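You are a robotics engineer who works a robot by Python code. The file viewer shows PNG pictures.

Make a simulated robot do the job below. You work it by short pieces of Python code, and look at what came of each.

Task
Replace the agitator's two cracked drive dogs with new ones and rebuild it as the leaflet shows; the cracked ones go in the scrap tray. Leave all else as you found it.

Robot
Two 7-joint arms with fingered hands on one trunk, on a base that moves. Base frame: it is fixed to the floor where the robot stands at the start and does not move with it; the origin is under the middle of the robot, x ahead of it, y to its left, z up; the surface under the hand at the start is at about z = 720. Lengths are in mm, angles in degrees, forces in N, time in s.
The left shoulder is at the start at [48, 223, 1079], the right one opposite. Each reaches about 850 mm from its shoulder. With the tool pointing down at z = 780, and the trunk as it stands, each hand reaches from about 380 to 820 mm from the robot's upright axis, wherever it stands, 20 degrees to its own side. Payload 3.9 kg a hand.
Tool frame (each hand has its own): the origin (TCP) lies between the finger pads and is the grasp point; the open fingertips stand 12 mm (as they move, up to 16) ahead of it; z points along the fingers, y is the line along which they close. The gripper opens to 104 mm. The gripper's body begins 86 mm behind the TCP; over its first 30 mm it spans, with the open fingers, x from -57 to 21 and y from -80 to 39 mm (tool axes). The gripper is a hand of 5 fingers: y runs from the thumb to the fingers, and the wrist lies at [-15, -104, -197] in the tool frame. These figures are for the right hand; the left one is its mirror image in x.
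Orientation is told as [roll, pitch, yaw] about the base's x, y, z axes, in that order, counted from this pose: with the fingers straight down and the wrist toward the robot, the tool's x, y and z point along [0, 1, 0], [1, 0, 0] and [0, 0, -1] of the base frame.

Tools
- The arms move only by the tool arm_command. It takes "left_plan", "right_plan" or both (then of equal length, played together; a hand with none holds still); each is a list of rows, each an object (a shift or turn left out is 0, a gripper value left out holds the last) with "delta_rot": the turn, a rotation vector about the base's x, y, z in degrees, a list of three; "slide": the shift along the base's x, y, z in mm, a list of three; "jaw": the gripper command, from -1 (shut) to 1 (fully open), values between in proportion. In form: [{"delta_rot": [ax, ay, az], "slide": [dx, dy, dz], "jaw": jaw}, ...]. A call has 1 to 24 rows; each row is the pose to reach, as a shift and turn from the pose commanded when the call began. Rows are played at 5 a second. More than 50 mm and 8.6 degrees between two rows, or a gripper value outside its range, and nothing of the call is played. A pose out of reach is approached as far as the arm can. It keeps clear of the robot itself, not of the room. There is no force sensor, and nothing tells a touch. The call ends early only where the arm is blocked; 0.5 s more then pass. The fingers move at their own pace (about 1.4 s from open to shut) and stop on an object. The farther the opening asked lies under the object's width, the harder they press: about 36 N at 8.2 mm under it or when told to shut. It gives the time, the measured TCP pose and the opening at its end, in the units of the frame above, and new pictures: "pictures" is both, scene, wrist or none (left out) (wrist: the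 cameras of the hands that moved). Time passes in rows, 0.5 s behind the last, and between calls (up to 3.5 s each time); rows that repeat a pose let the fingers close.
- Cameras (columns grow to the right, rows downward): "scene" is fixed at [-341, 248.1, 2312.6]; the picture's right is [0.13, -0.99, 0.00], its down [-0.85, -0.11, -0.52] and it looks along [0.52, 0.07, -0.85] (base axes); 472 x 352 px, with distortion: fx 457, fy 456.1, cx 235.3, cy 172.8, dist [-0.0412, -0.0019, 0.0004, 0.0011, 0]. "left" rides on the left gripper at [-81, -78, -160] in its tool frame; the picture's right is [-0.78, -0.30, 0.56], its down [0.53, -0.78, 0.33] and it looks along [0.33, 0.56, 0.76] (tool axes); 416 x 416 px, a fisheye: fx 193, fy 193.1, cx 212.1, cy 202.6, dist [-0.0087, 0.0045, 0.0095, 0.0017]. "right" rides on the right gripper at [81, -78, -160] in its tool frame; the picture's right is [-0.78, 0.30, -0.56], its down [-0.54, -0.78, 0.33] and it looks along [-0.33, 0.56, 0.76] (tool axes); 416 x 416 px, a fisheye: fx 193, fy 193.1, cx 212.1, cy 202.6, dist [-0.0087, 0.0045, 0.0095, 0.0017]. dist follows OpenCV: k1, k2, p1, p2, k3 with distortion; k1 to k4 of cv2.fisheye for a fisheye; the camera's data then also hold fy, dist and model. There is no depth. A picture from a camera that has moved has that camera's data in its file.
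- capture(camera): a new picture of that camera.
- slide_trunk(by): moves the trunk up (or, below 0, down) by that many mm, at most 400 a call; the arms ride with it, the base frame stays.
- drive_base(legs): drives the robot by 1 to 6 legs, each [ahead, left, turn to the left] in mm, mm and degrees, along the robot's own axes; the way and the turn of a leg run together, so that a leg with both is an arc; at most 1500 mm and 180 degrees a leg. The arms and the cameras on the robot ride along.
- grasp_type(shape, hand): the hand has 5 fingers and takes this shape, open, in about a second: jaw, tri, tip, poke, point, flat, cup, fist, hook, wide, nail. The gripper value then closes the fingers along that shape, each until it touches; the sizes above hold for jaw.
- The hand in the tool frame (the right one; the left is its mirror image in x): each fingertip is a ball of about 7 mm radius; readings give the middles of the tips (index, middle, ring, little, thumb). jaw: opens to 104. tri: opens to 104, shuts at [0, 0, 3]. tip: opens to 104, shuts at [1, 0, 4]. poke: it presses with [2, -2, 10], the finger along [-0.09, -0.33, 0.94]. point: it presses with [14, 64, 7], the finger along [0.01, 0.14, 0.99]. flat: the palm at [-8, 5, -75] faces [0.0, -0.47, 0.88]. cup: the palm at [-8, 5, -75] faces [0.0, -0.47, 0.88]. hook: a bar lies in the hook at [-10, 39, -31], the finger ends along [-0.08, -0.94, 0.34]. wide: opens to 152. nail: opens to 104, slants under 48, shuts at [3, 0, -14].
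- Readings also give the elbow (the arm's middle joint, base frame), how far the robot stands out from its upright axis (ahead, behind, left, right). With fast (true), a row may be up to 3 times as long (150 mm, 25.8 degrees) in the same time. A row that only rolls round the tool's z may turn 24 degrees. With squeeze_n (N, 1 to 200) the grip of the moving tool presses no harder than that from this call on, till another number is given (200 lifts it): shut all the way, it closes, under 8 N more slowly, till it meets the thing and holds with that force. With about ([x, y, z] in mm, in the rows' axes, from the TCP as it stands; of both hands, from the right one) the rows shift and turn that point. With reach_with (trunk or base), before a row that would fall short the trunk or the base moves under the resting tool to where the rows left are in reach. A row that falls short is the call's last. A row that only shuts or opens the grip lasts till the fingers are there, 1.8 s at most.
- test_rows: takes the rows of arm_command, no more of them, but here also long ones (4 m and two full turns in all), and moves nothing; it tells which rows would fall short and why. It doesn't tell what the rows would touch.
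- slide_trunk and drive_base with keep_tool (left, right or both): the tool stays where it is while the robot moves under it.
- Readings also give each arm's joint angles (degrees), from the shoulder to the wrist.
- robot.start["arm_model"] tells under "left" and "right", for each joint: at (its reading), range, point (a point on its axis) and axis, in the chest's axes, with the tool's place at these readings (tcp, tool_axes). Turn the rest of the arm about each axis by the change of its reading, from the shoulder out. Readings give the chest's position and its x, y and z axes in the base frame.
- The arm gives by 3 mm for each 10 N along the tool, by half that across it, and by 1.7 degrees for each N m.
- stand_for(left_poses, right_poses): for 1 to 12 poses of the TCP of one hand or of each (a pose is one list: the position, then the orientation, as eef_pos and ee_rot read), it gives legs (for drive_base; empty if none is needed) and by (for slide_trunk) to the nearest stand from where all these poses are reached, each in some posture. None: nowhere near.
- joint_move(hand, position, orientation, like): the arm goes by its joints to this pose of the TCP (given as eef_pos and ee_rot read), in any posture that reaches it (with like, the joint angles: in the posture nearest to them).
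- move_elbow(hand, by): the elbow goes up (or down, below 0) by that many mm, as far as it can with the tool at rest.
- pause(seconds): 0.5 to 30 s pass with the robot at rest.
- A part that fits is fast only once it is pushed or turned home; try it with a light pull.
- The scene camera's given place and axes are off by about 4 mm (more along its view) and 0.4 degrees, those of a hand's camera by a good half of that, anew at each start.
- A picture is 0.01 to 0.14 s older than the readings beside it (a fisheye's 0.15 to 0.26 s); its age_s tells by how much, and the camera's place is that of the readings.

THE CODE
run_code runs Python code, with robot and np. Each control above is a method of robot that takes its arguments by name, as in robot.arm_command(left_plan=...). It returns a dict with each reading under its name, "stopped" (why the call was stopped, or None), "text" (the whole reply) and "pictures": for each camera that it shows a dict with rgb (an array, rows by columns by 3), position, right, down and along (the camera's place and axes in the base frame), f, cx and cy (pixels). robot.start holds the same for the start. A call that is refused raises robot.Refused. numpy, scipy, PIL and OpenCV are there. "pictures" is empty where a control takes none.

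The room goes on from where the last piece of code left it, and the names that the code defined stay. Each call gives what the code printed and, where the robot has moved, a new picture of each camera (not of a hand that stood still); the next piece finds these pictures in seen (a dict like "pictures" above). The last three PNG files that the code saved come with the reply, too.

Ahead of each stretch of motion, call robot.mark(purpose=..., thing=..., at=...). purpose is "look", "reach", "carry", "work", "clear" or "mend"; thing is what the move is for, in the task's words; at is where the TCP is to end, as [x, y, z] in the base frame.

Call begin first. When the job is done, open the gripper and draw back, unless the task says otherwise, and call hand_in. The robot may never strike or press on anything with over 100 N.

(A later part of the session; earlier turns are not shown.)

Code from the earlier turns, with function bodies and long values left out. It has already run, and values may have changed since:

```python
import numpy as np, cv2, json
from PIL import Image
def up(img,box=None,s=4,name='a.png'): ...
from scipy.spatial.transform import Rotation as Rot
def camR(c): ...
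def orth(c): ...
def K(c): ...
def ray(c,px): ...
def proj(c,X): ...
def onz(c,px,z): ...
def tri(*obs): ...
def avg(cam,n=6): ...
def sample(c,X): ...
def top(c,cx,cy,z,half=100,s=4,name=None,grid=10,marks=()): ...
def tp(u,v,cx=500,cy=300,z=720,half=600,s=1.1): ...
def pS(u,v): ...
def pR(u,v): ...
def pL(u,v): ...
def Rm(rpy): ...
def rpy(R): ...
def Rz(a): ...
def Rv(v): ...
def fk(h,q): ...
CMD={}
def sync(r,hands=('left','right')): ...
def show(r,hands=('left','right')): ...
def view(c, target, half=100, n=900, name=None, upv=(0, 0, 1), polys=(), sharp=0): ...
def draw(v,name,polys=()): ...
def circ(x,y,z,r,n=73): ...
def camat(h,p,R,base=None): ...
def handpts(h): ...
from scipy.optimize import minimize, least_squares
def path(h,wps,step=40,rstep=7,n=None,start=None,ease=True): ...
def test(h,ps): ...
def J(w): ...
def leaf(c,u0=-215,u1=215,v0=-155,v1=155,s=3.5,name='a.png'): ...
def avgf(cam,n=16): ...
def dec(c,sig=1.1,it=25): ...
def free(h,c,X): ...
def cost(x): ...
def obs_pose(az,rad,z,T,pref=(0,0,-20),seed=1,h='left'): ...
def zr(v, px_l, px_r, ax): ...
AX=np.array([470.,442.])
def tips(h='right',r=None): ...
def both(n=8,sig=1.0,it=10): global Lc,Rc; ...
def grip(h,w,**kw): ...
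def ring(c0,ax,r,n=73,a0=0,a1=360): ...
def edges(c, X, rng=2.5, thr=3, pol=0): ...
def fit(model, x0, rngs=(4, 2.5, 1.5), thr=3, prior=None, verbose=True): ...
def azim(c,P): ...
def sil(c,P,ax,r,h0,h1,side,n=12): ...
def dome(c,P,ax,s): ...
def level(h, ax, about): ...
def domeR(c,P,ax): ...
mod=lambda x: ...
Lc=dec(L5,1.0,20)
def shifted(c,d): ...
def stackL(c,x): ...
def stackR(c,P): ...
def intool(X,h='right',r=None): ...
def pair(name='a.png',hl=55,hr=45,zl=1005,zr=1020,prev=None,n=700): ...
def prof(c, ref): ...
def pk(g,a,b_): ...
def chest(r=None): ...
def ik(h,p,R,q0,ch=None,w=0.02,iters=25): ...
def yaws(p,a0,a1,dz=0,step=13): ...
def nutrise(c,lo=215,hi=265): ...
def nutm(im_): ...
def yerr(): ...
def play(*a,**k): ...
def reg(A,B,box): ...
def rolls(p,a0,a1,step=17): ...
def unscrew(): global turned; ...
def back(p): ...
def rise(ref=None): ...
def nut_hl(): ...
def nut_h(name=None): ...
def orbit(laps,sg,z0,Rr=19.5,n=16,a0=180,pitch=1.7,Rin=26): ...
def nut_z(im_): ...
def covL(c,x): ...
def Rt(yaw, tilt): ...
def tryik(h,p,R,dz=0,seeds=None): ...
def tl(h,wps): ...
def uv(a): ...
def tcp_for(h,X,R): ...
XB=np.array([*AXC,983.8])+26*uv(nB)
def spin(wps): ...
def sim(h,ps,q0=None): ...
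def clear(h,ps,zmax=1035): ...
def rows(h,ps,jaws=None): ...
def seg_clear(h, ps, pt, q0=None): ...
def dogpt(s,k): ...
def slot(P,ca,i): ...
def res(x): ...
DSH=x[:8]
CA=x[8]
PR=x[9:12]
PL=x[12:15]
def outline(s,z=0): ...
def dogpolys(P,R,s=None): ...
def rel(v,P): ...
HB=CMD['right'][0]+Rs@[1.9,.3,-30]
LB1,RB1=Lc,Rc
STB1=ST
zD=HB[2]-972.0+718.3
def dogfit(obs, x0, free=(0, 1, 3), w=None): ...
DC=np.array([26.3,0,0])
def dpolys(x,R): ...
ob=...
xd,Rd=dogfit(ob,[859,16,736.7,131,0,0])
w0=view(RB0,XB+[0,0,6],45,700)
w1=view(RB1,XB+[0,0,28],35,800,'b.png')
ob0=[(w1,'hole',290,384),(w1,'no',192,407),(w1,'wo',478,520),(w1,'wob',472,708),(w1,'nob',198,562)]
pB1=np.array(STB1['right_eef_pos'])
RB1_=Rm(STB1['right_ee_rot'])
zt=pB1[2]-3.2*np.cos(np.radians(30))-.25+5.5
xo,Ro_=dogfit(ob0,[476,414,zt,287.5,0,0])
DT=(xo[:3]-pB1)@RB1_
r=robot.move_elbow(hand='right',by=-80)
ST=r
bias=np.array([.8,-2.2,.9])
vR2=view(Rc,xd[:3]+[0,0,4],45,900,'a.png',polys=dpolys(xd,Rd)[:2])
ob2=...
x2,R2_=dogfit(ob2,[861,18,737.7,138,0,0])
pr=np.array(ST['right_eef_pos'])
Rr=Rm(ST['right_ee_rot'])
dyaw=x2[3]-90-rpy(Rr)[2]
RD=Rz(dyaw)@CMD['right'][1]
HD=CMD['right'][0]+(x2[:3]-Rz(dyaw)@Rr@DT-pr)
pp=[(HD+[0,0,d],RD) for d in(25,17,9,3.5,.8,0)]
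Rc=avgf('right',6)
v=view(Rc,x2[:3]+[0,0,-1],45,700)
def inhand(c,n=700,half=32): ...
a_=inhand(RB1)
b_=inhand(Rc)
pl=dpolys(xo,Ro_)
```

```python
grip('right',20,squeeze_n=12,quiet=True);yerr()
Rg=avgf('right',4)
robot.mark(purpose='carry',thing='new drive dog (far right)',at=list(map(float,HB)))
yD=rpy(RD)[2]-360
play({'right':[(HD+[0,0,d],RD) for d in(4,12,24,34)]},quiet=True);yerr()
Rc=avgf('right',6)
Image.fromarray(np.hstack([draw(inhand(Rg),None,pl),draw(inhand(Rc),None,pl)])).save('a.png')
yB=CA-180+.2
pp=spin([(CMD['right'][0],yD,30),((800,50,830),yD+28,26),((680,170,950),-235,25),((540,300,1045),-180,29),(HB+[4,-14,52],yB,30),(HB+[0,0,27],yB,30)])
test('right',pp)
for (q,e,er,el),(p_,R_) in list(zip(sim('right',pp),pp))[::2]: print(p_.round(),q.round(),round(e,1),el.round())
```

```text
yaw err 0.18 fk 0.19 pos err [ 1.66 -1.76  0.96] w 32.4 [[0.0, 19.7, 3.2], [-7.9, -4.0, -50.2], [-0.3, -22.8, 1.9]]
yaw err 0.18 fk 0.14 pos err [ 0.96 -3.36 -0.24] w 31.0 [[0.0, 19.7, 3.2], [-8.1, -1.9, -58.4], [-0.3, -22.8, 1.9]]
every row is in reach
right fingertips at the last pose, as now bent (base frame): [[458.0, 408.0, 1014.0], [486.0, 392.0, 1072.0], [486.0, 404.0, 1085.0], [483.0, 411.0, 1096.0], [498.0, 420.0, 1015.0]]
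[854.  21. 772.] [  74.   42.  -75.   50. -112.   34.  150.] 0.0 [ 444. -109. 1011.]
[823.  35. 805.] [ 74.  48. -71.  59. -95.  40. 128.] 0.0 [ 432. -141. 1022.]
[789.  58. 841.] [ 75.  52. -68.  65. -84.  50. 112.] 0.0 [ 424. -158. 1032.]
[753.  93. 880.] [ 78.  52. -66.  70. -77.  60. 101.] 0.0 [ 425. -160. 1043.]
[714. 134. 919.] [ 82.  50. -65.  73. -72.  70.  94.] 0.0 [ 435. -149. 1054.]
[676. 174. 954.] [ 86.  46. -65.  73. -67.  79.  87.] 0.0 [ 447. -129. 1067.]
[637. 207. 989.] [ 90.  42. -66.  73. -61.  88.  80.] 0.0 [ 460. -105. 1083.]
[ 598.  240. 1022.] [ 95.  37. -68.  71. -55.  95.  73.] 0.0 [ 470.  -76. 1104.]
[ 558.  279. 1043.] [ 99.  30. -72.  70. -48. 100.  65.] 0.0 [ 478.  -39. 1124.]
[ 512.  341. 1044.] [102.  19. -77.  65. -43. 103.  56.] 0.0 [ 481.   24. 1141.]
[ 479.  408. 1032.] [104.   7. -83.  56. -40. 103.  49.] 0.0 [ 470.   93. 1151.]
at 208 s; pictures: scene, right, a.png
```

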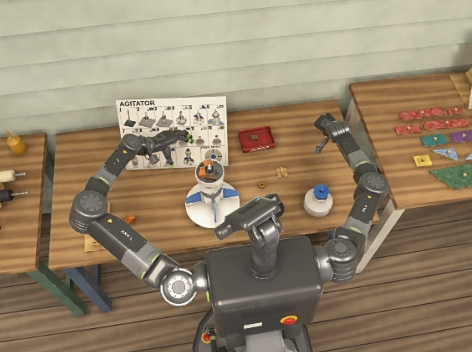

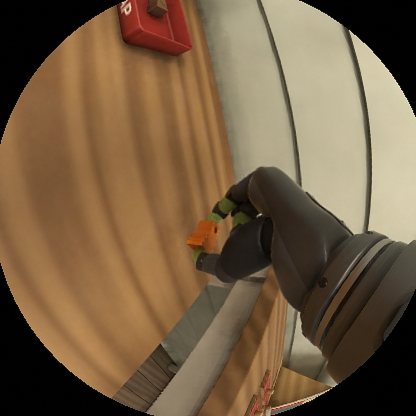

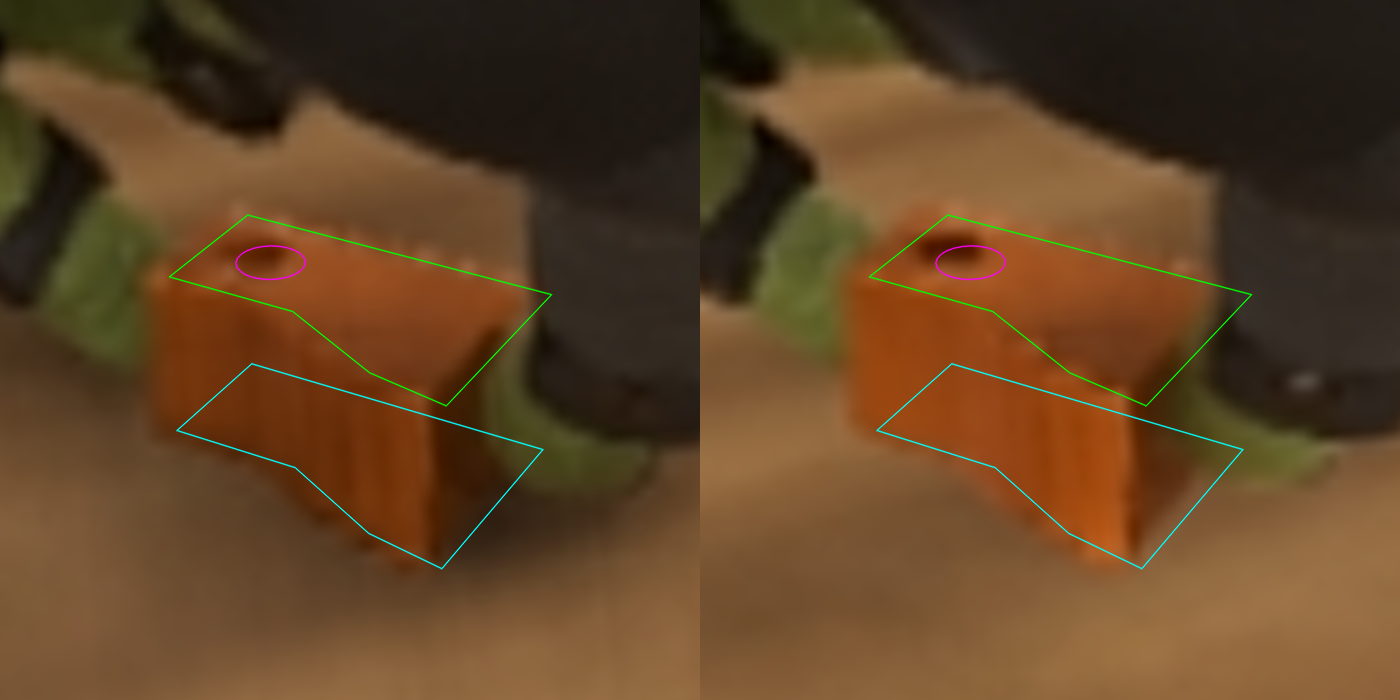

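```python
play({'right':pp+pp[-1:]})
both(12,1.0,15)
vL=view(Lc,(*AX,1005),45,900);vR=view(Rc,XB+[0,0,14],40,900)
vL1=view(LB1,(*AX,1005),45,900);vR1=view(RB1,XB+[0,0,14],40,900)
Image.fromarray(np.hstack([vL1['rgb'],vL['rgb']])).save('a.png');Image.fromarray(np.hstack([vR1['rgb'],vR['rgb']])).save('b.png')
```

```text
right [478.1, 412.3, 1017.4] [-29.8, 0.2, -162.3] w 31.0 q [98.8, 6.4, -75.5, 56.8, -48.2, 104.6, 51.7] el [469.4, 96.2, 1127.6]
t 213.8 stopped None base [47.8, 221.0, 17.2] chest [48.9, 220.9, 1108.5]
 err [ 1.06 -2.29  1.58] [-0.13 -0.25  0.05]
at 214 s; pictures: scene, right, a.png, b.png
```

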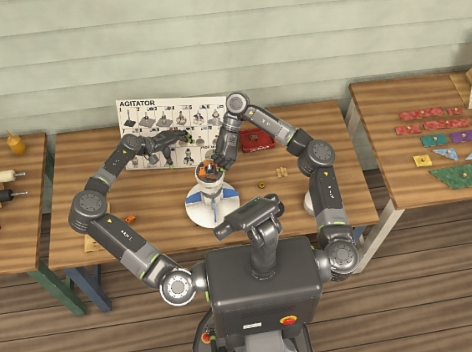

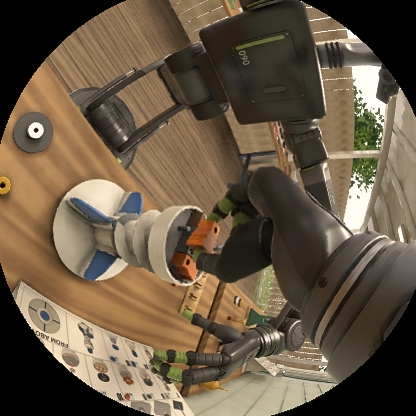

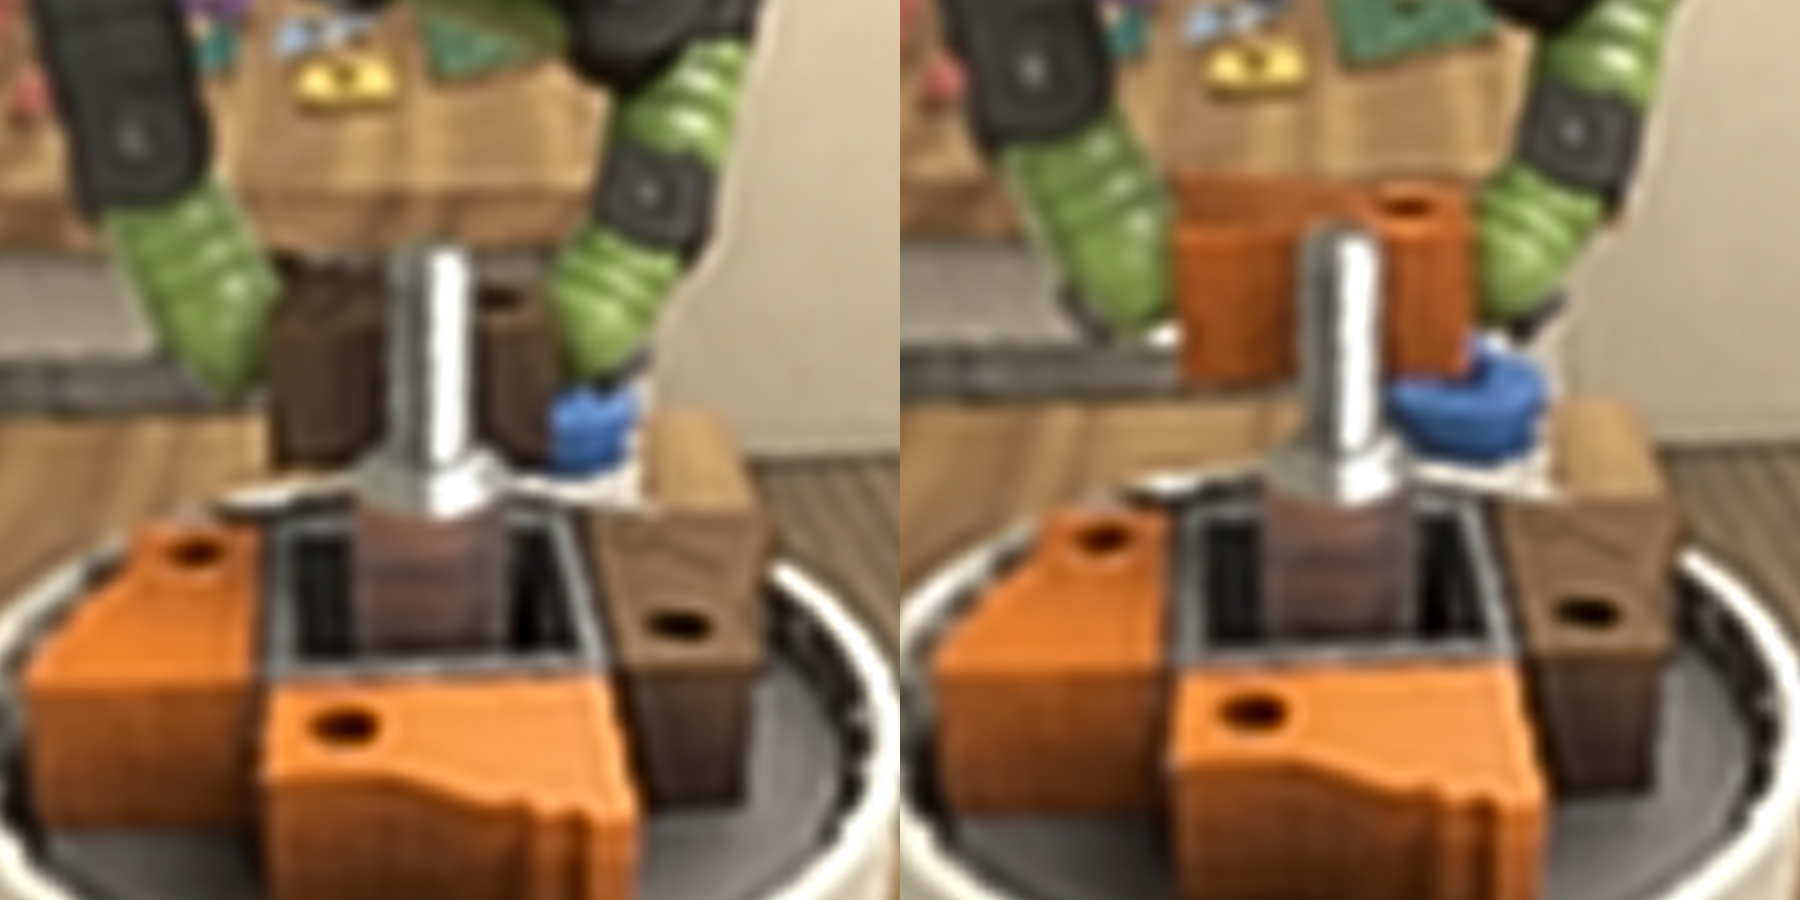

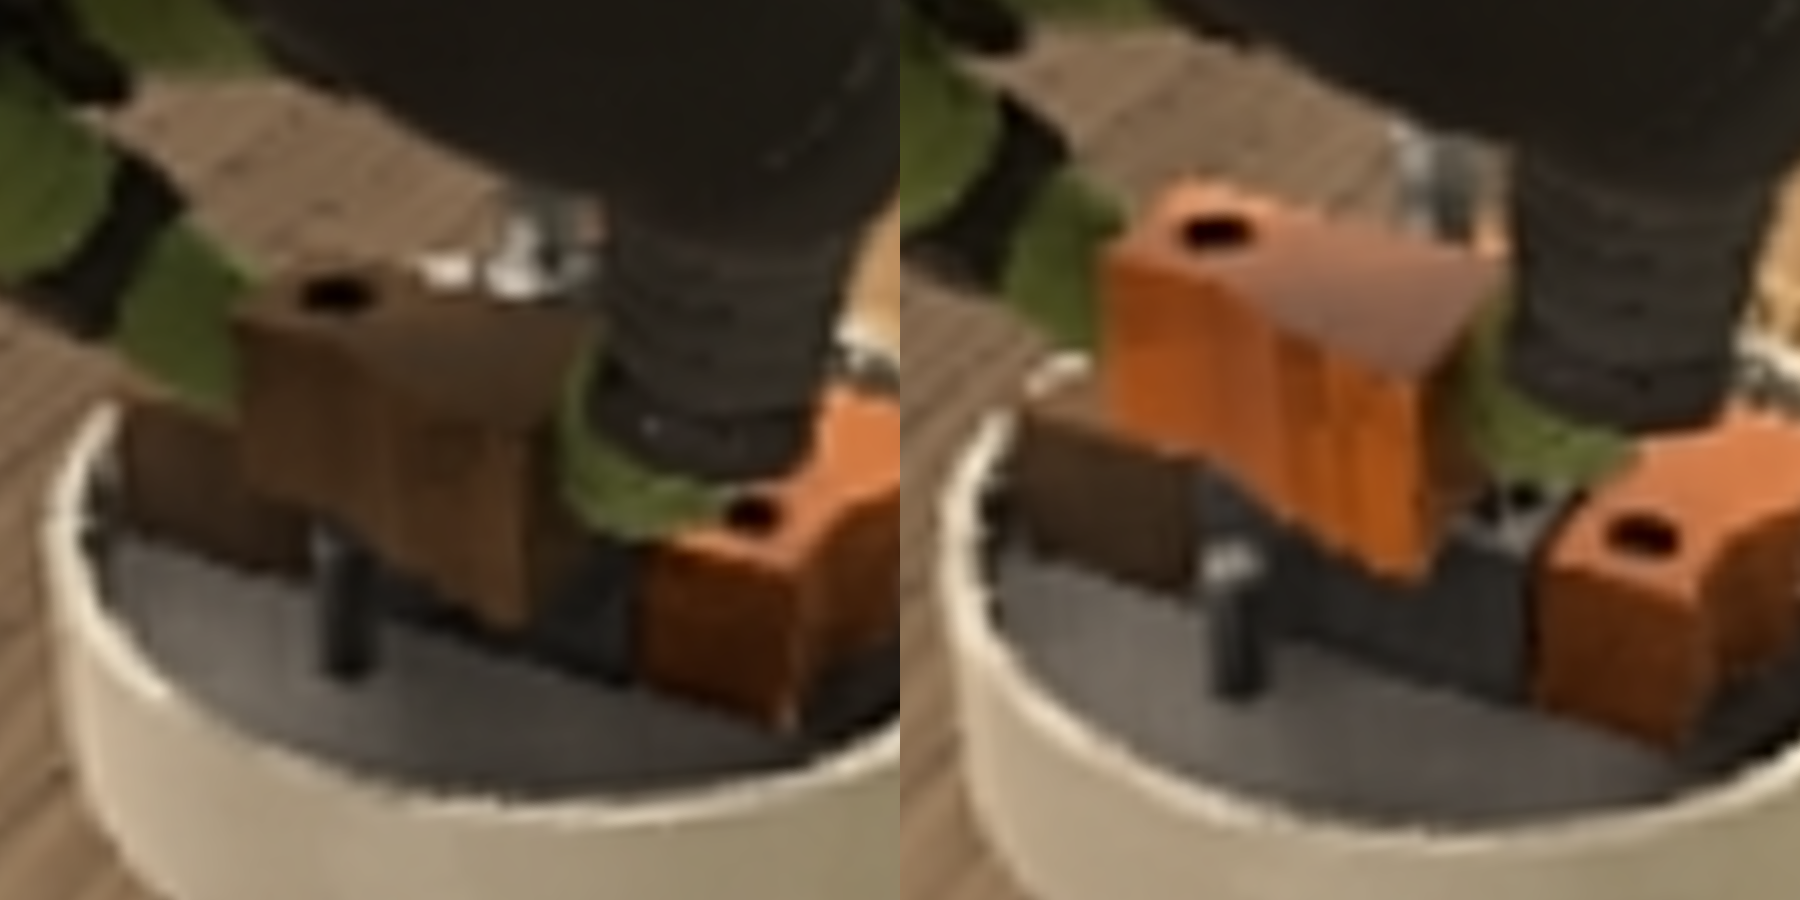

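```python
def seatfit(v,cl,P0,ca=None):
    ca=CA if ca is None else ca
    f=lambda P:np.r_[np.concatenate([(proj(v,P+Rz(ca+90*i)@dogpt(DSH,k))-[u,w])*np.linalg.norm(v['position']-P)/v['f'] for i,k,u,w in cl]),(P-P0)*.1]
    s=least_squares(f,P0);print('seat',s.x,'rms',np.sqrt((s.fun[:-3]**2).mean()).round(2));return s.x
def report(x,R,i):
    Rs_=Rz(CA+90*i);o=x[:3]-R@DC
    top_=(o+R@dogpt(DSH,'hole'))@Rs_-dogpt(DSH,'hole');bot=(o+R@dogpt(DSH,'holeb'))@Rs_-dogpt(DSH,'holeb')
    rv=Rot.from_matrix(Rs_.T@R).as_rotvec(degrees=True);print('hole off (n,t,z) top',top_,'bottom',bot,'rot (n,t,z)',rv);return bot,rv
sR=[(0,'hole',742,537),(0,'ni',650,565),(0,'no',797,600),(0,'nob',780,748),(0,'nib',638,712),(2,'wo',118,398),(2,'wob',115,555),(2,'wib',290,592),(3,'holeb',340,686)]
sL=[(0,'hole',202,538),(1,'hole',352,712),(2,'hole',688,612),(1,'ni',280,672),(1,'no',273,765),(1,'wi',610,665),(1,'wo',640,800),(0,'wo',35,672),(0,'wi',255,665),(2,'no',770,655),(2,'ni',618,660)]
PR=seatfit(vR,sR,PR);PL=seatfit(vL,sL,PL)
a,b=rel(vR,PR),rel(vL,PL)
ob=[(a,'hole',317,231),(a,'no',205,255),(a,'ni',278,178),(a,'wo',522,380),(a,'wob',518,578),(a,'nob',215,428),
    (b,'hole',503,207),(b,'wi',275,230),(b,'ni',570,228),(b,'wib',283,385),(b,'nib',567,378),(b,'wo',272,178),(b,'no',565,185)]
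x,R=dogfit(ob,[*(26.3*uv(CA+270))[:2],27,CA+270,0,0],free=range(6));bot,rv=report(x,R,3)
pin=[PR+Rz(CA+270)@np.array([DSH[5],DSH[6],z]).T for z in(-DSH[7],-3)]
draw(vR,'a.png',[p_+PR for p_ in dpolys(x,R)]+[np.array(pin)]+dogpolys(*slot(PR,CA,0)))
draw(vL,'b.png',[p_+PL for p_ in dpolys(x,R)]+sum([dogpolys(*slot(PL,CA,i)) for i in range(3)],[]))
# the same for the old dog in the teach pictures
PR1=seatfit(vR1,[(0,'hole',752,514),(0,'ni',655,545),(0,'no',803,572),(0,'nob',790,728),(0,'nib',643,688),(2,'wob',118,535),(2,'wib',300,575),(3,'holeb',348,665)],PR)
PL1=seatfit(vL1,[(0,'hole',194,552),(1,'hole',344,726),(2,'hole',679,625),(1,'ni',272,686),(1,'no',266,779),(1,'wi',602,679),(1,'wo',632,814),(0,'wo',27,686),(0,'wi',247,679),(2,'no',761,668),(2,'ni',610,674)],PL)
a1,b1=rel(vR1,PR1),rel(vL1,PL1)
ob=[(a1,'hole',335,294),(a1,'no',235,320),(a1,'wo',528,430),(a1,'wob',522,628),(a1,'nob',245,480),(b1,'hole',494,298),(b1,'wi',268,322),(b1,'ni',555,318),(b1,'wib',272,470),(b1,'nib',550,465)]
x1,R1_=dogfit(ob,[*(26.3*uv(CA+270))[:2],22,CA+270,0,0],free=range(6));_=report(x1,R1_,3)
```

```text
seat [471.16 434.62 990.42] rms 0.64
seat [471.78 441.12 989.53] rms 0.34
dog [  8.42 -26.01  31.22 288.66   0.13   0.38] rms mm 0.39
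hole off (n,t,z) top [ 1.23  0.21 31.21] bottom [ 1.12  0.24 31.21] rot (n,t,z) [0.12 0.38 1.21]
seat [471.73 434.63 993.3 ] rms 0.52
seat [472.52 441.66 988.14] rms 0.34
dog [  8.56 -25.1   22.59 286.94   1.15   0.87] rms mm 0.58
hole off (n,t,z) top [ 0.13  0.65 22.43] bottom [-0.12  0.99 22.44] rot (n,t,z) [ 1.15  0.87 -0.51]
at 214 s; pictures: a.png, b.png
```

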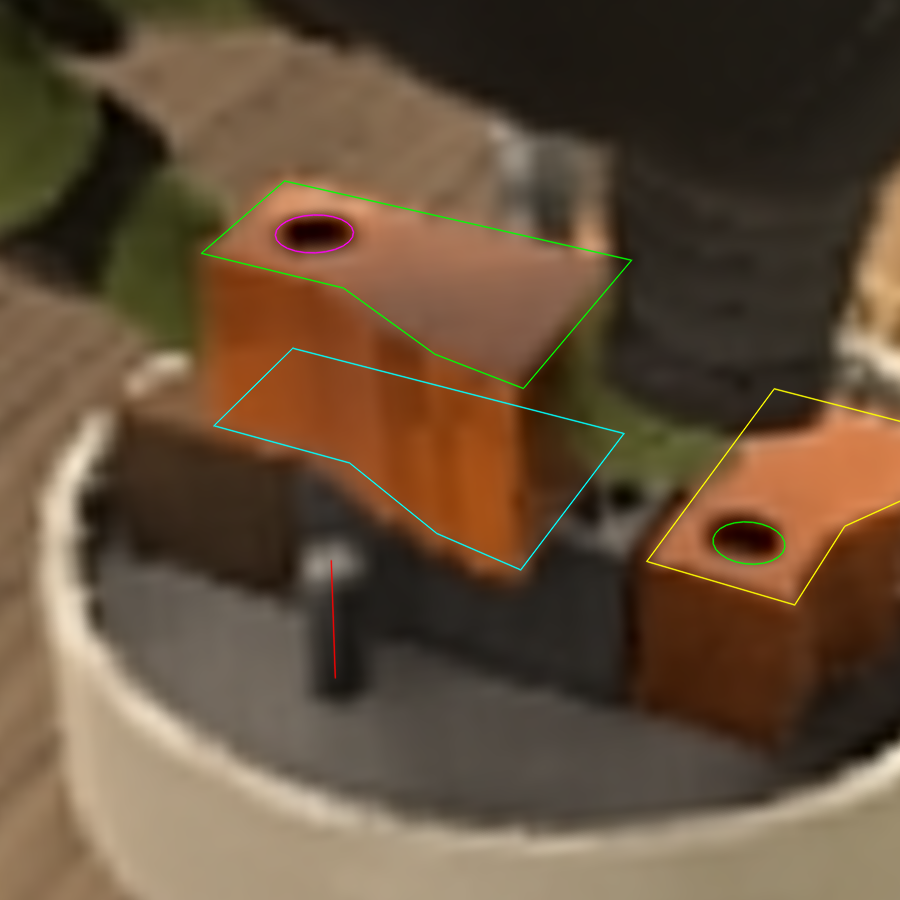

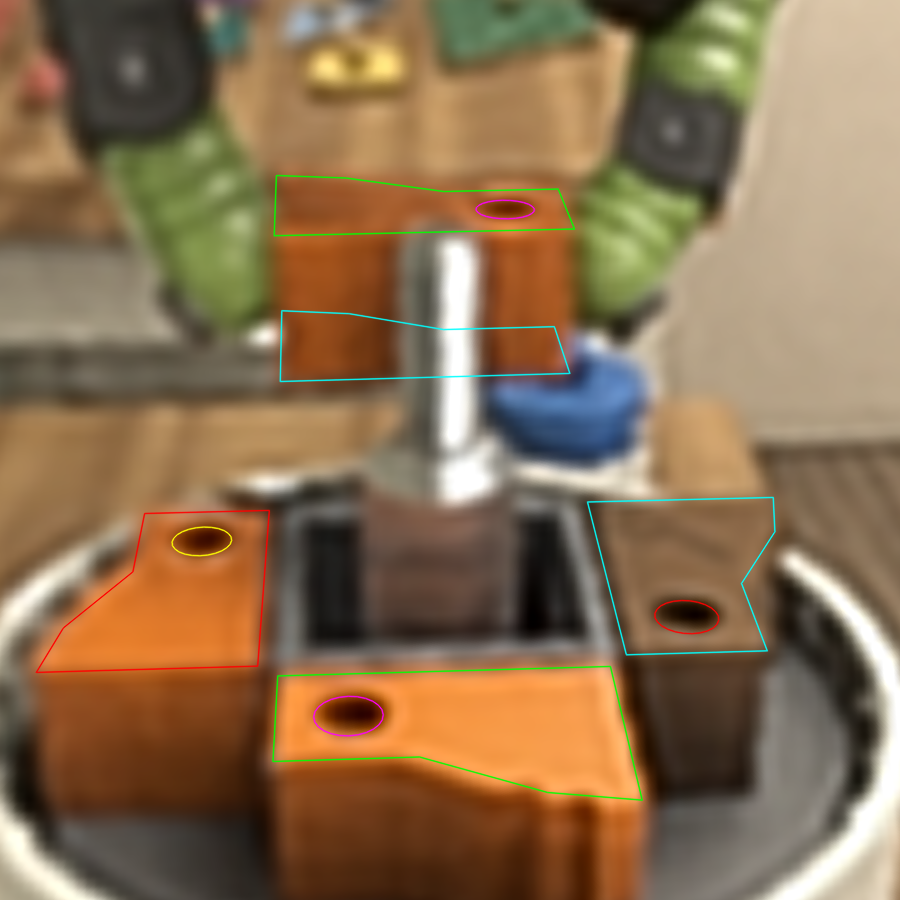

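```python
Rs=Rz(CA+270)
def corr(h,d,rv,about):
    Q=Rv(rv);p_,R_=CMD[h];return np.array(about)+Q@(p_-about)+d,Q@R_
holeW=CMD['right'][0]+Rs@[-1.4,-9.1,0]
p_,R_=corr('right',Rs@[-.8,.15,-11.5],[0,0,-1.7],holeW)
pp=path('right',[(p_,R_)],step=5)
play({'right':pp+pp[-1:]})
both(12,1.0,15)
vL=view(Lc,(*AX,1005),45,900,'b.png');vR=view(Rc,XB+[0,0,14],40,900,'a.png')
```

```text
right [478.4, 413.5, 1005.2] [-29.6, -0.2, -164.0] w 31.0 q [97.7, 7.3, -75.9, 58.5, -48.8, 102.3, 52.9] el [469.8, 92.0, 1122.0]
t 214.9 stopped None base [47.8, 221.1, 17.2] chest [48.9, 220.9, 1108.5]
 err [ 1.42 -1.63  0.88] [-0.44  0.08  0.05]
at 215 s; pictures: scene, right, b.png, a.png
```

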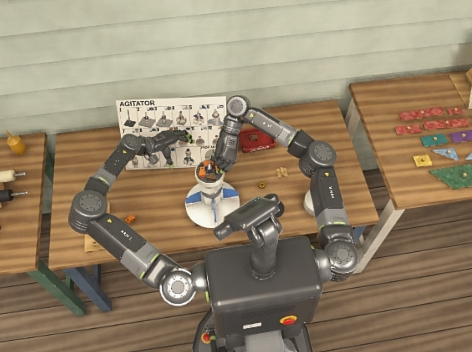

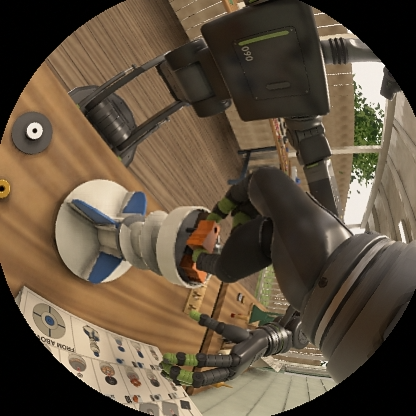

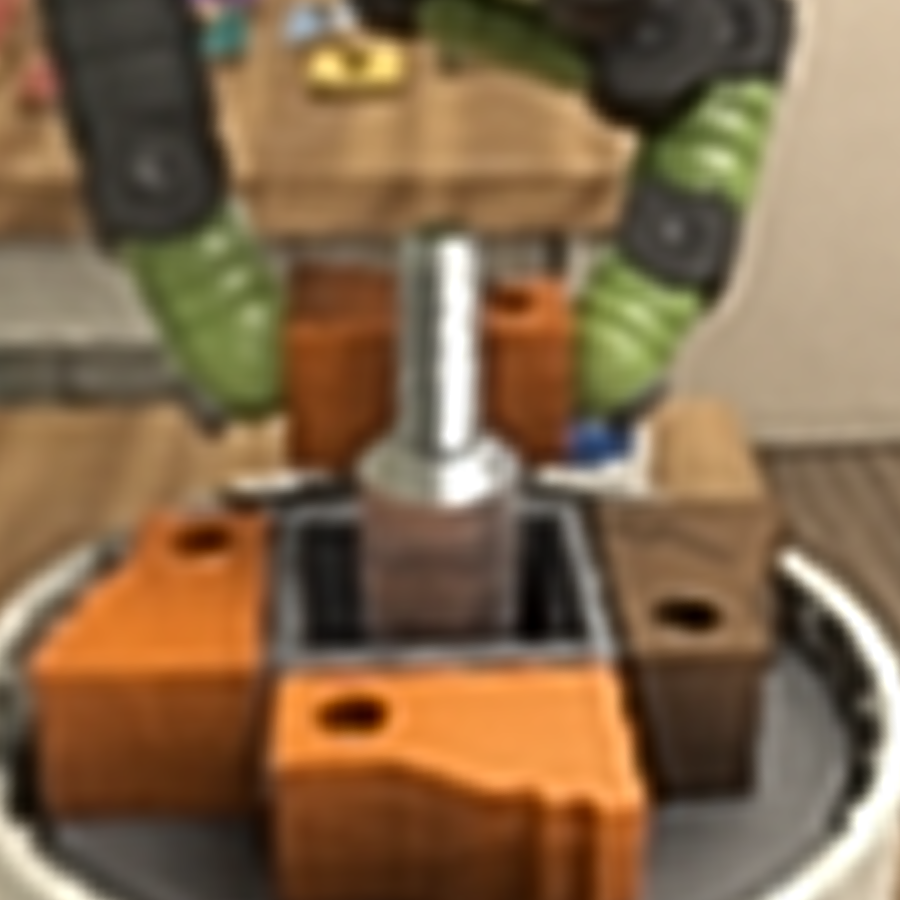

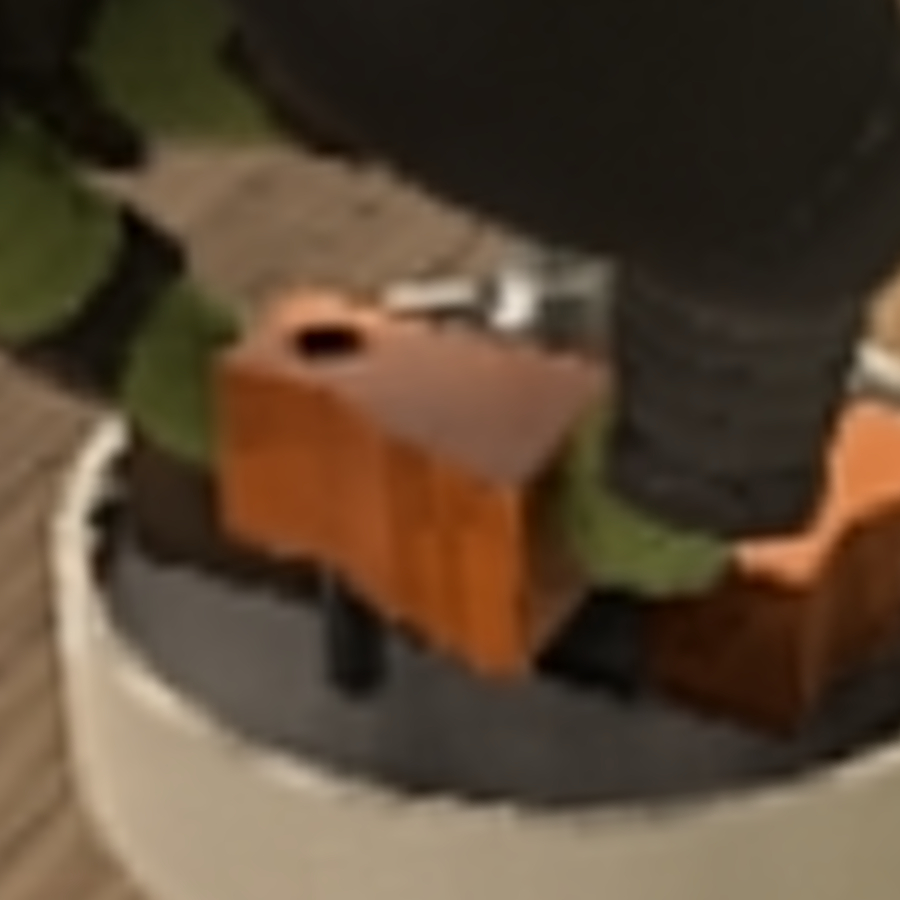

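```python
sR=[(0,'no',818,588),(0,'nob',800,736),(0,'nib',638,697),(2,'wob',130,555),(2,'wib',312,592),(3,'holeb',357,681),(3,'holeb',357,681)]
sL=[(0,'hole',203,540),(1,'hole',353,713),(2,'hole',689,613),(1,'ni',280,673),(1,'no',274,766),(1,'wi',612,666),(1,'wo',641,802),(0,'wo',36,673),(0,'wi',256,666),(2,'no',771,656),(2,'ni',619,661)]
PR=seatfit(vR,sR,PR);PL=seatfit(vL,sL,PL)
a,b=rel(vR,PR),rel(vL,PL)
ob=[(a,'hole',328,340),(a,'no',217,368),(a,'ni',290,290),(a,'wo',520,485),(a,'wob',525,678),(a,'nob',227,535),
    (b,'hole',507,300),(b,'wi',286,325),(b,'ni',572,320),(b,'wib',290,470),(b,'nib',566,463),(b,'wo',288,267),(b,'no',565,279)]
x,R=dogfit(ob,[*(26.3*uv(CA+270))[:2],20,CA+270,0,0],free=range(6));bot,rv=report(x,R,3)
pin=[PR+Rz(CA+270)@np.array([DSH[5],DSH[6],z]).T for z in(-DSH[7],22)]
draw(vR,'a.png',[p_+PR for p_ in dpolys(x,R)]+[np.array(pin)]+dogpolys(*slot(PR,CA,0)));pass
```

```text
seat [471.27 436.59 990.53] rms 0.64
seat [471.65 441.25 989.5 ] rms 0.33
dog [  8.28 -27.7   19.89 287.29   0.34   1.21] rms mm 0.37
hole off (n,t,z) top [ 2.58 -0.4  19.86] bottom [ 2.23 -0.3  19.87] rot (n,t,z) [ 0.35  1.21 -0.16]
at 215 s; pictures: a.png
```

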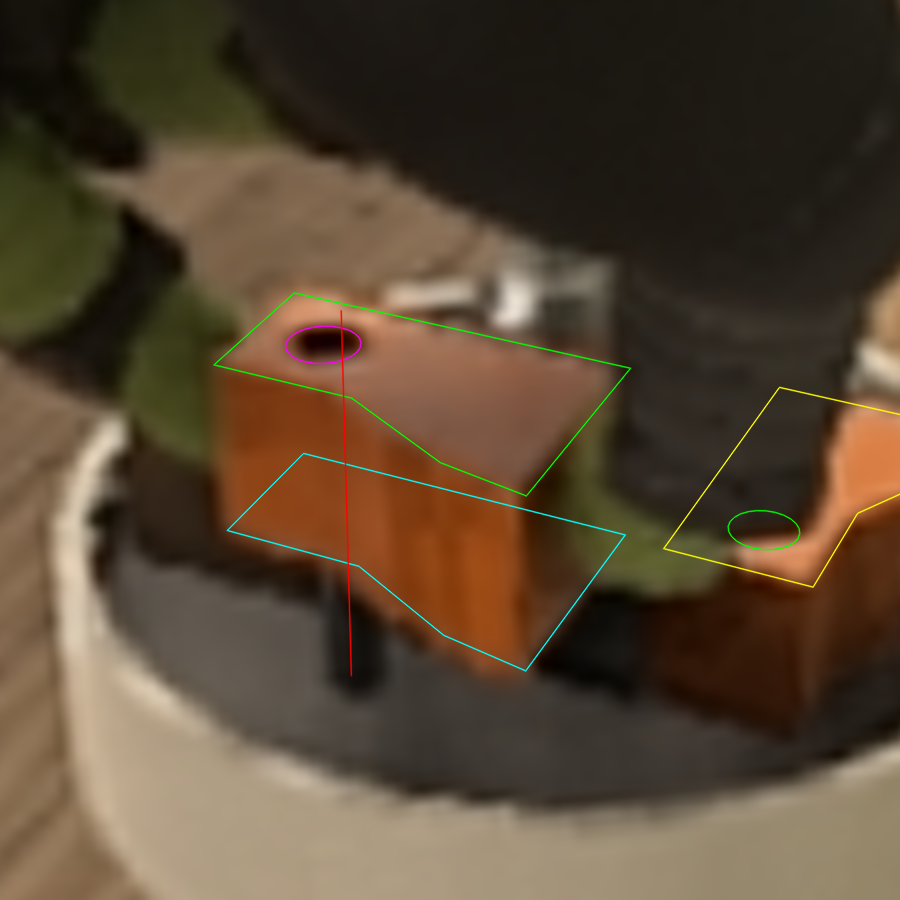

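```python
p_,R_=corr('right',Rs@[-2.0,.3,-1.3],[0,0,-.3],CMD['right'][0])
play({'right':[(p_,R_)]*2})
both(12,1.0,15)
vL=view(Lc,(*AX,1005),45,900,'b.png');vR=view(Rc,XB+[0,0,14],40,900,'a.png')
```

```text
right [477.2, 413.8, 1004.3] [-29.6, -0.2, -164.0] w 31.0 q [97.6, 7.1, -76.0, 58.3, -48.8, 102.2, 52.8] el [470.3, 92.1, 1119.9]
t 215.5 stopped None base [47.8, 221.0, 17.2] chest [48.9, 220.9, 1108.4]
 err [ 0.54 -3.32  1.28] [-0.44  0.08  0.35]
at 215 s; pictures: scene, b.png, a.png
```

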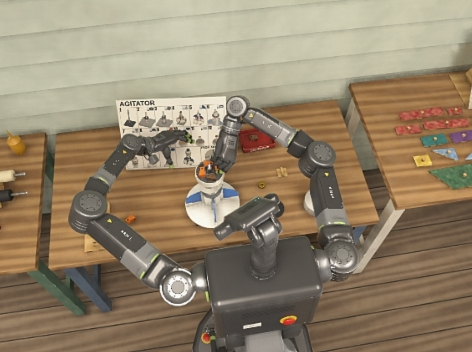

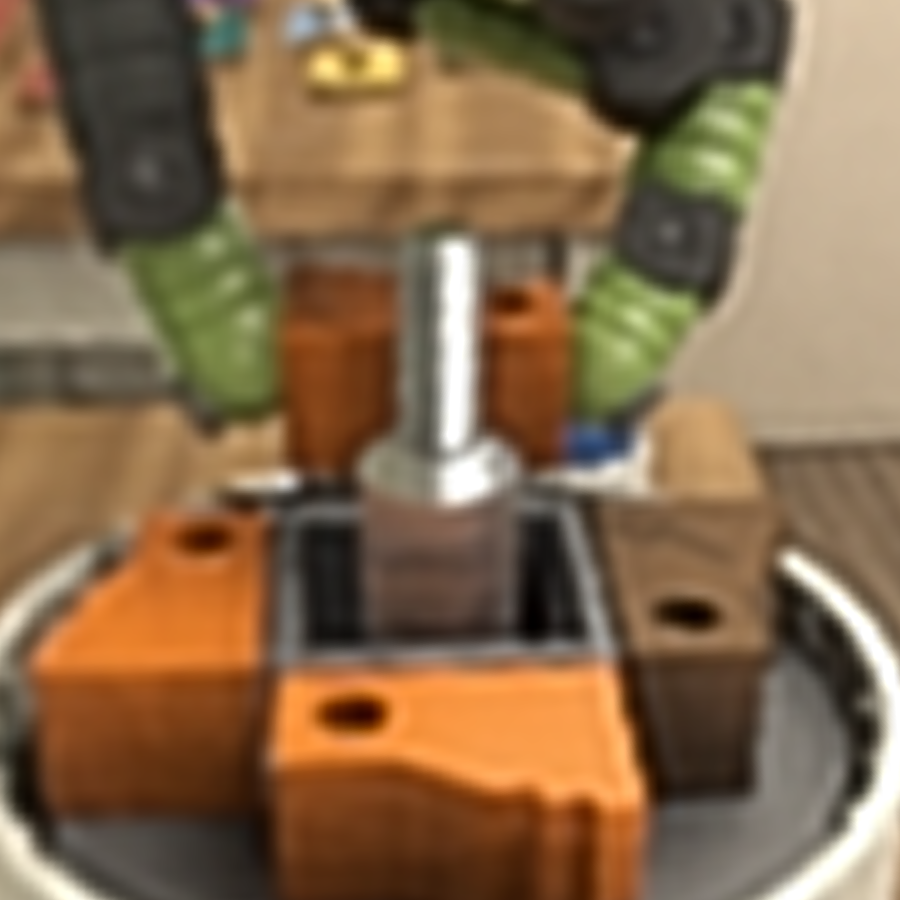

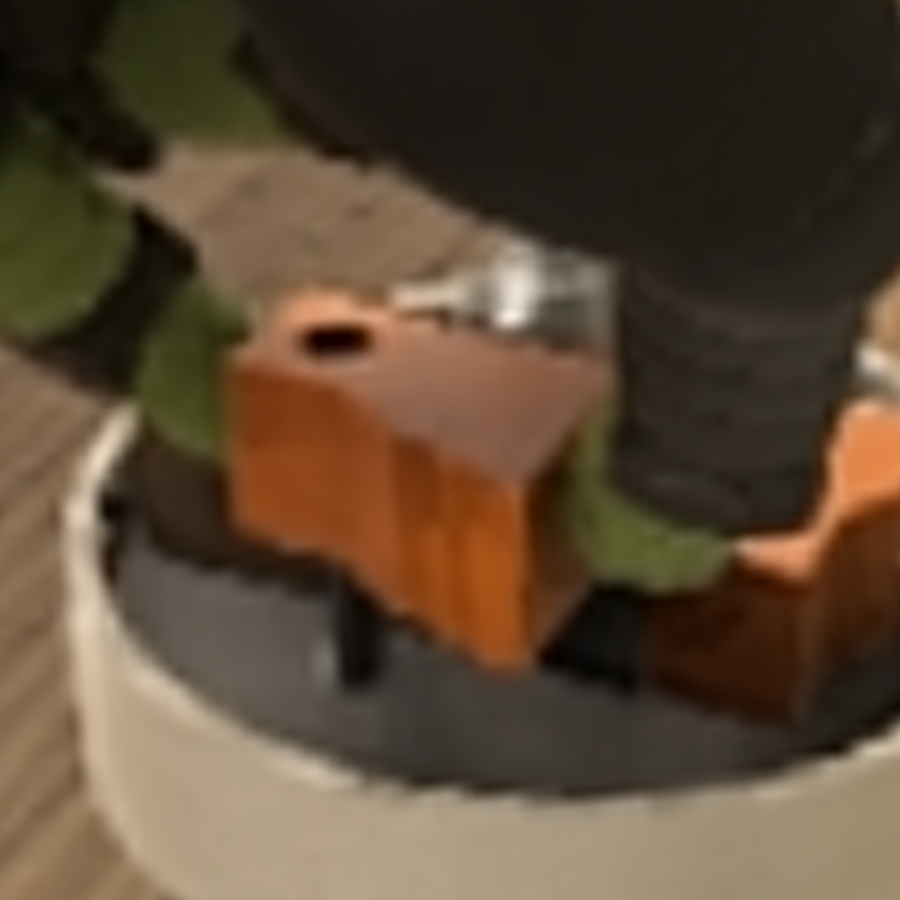

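```python
def settle():
    global ST
    ST=robot.pause(seconds=0.5)
settle();show(ST,['right'])
both(12,1.0,15)
vL=view(Lc,(*AX,1005),45,900,'b.png');vR=view(Rc,XB+[0,0,14],40,900,'a.png')
```

```text
right [477.1, 413.8, 1004.4] [-29.6, -0.2, -164.0] w 28.4 q [97.6, 7.1, -76.0, 58.4, -48.9, 102.2, 52.8] el [470.3, 92.1, 1119.9]
t 216.0 stopped None base [47.8, 221.0, 17.2] chest [48.9, 220.9, 1108.5]
at 216 s; pictures: scene, b.png, a.png
```

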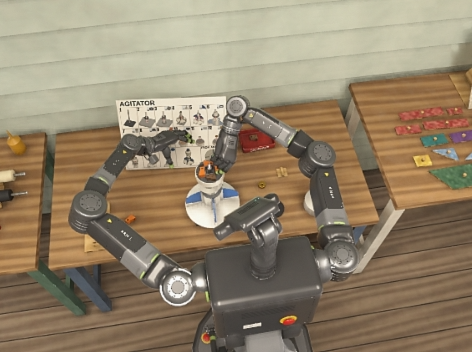

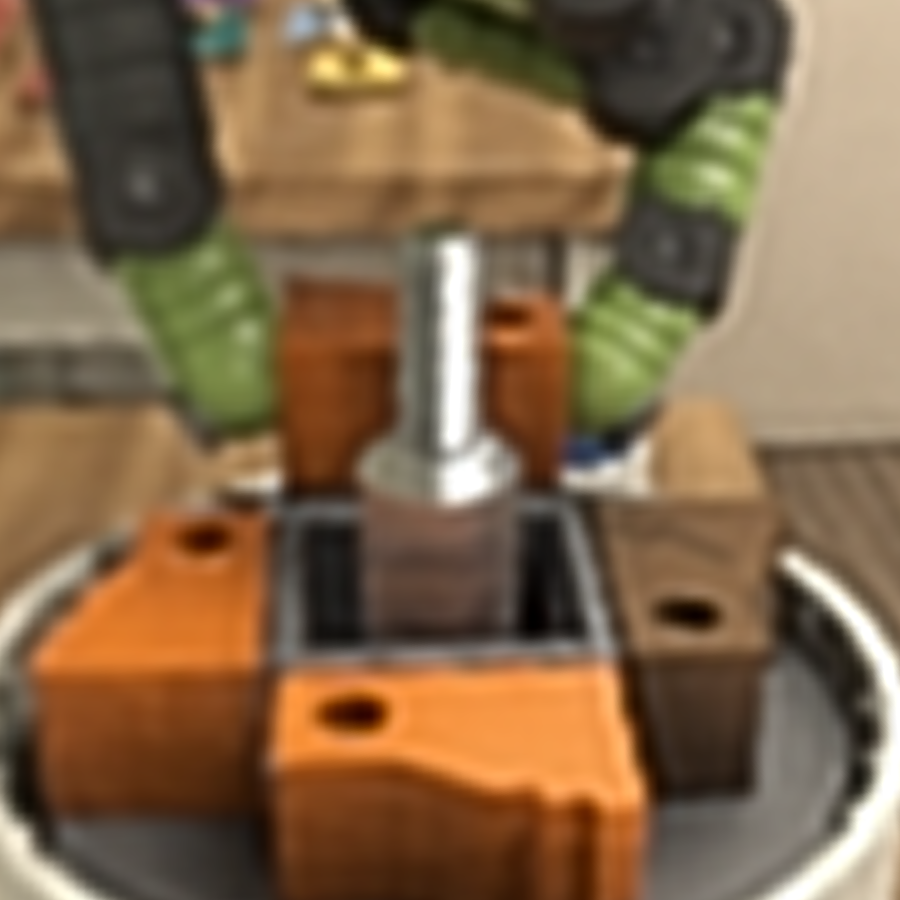

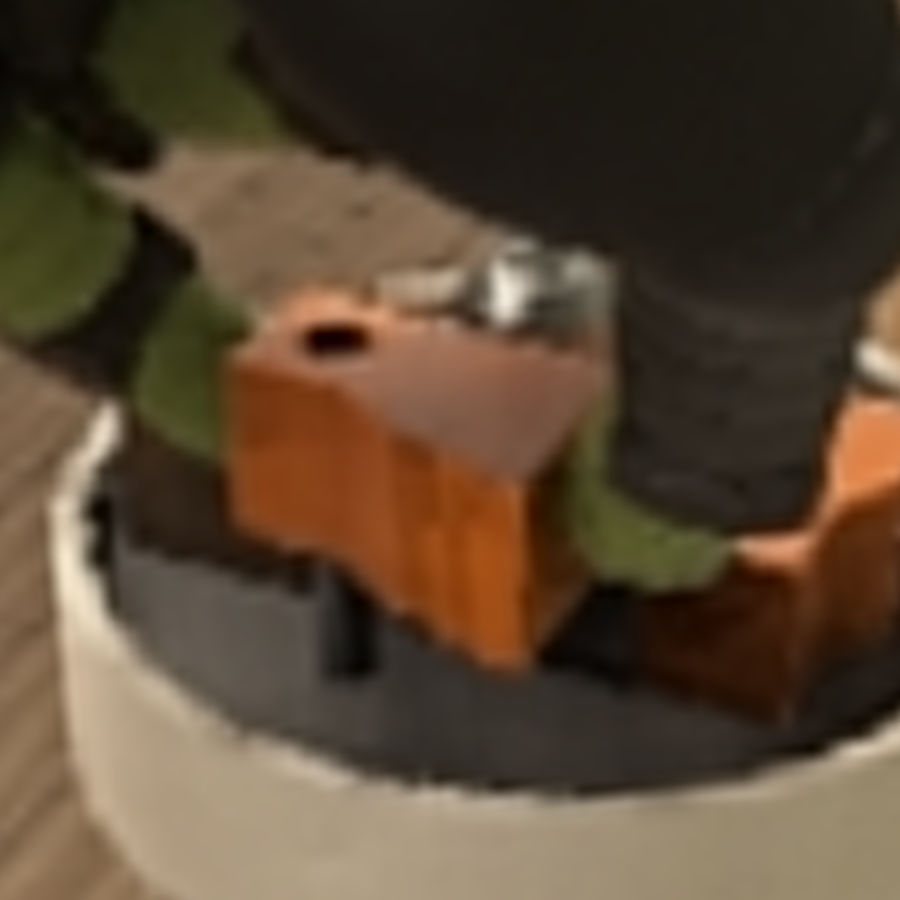

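```python
import inspect
both(8,1.0,15)
pinB=np.r_[AX,0]+Rs@dogpt(DSH,'hole');print(pinB,DSH,DC,HB,XB)
T=np.array([475,415,990.])
vL=view(Lc,T,45,800);vR=view(Rc,T,40,800)
Image.fromarray(np.hstack([vL['rgb'],vR['rgb']])).save('a.png')
Image.fromarray(np.hstack([cv2.resize(Lc['rgb'],None,fx=2,fy=2),cv2.resize(Rc['rgb'],None,fx=2,fy=2)])).save('b.png')
yerr()
```

```text
[468.73 415.54   0.  ] [ 17.83 -15.85  16.02  31.64  38.92  24.86  -9.14  16.76] [26.3  0.   0. ] [477.04 414.59 988.82] [475.85 417.43 983.8 ]
yaw err 0.35 fk 0.26 pos err [ 0.44 -3.32  1.38] w 28.4 [[0.6, 21.0, 3.2], [-8.1, -1.9, -58.4], [-0.7, -21.3, 2.0]]
at 216 s; pictures: a.png, b.png
```

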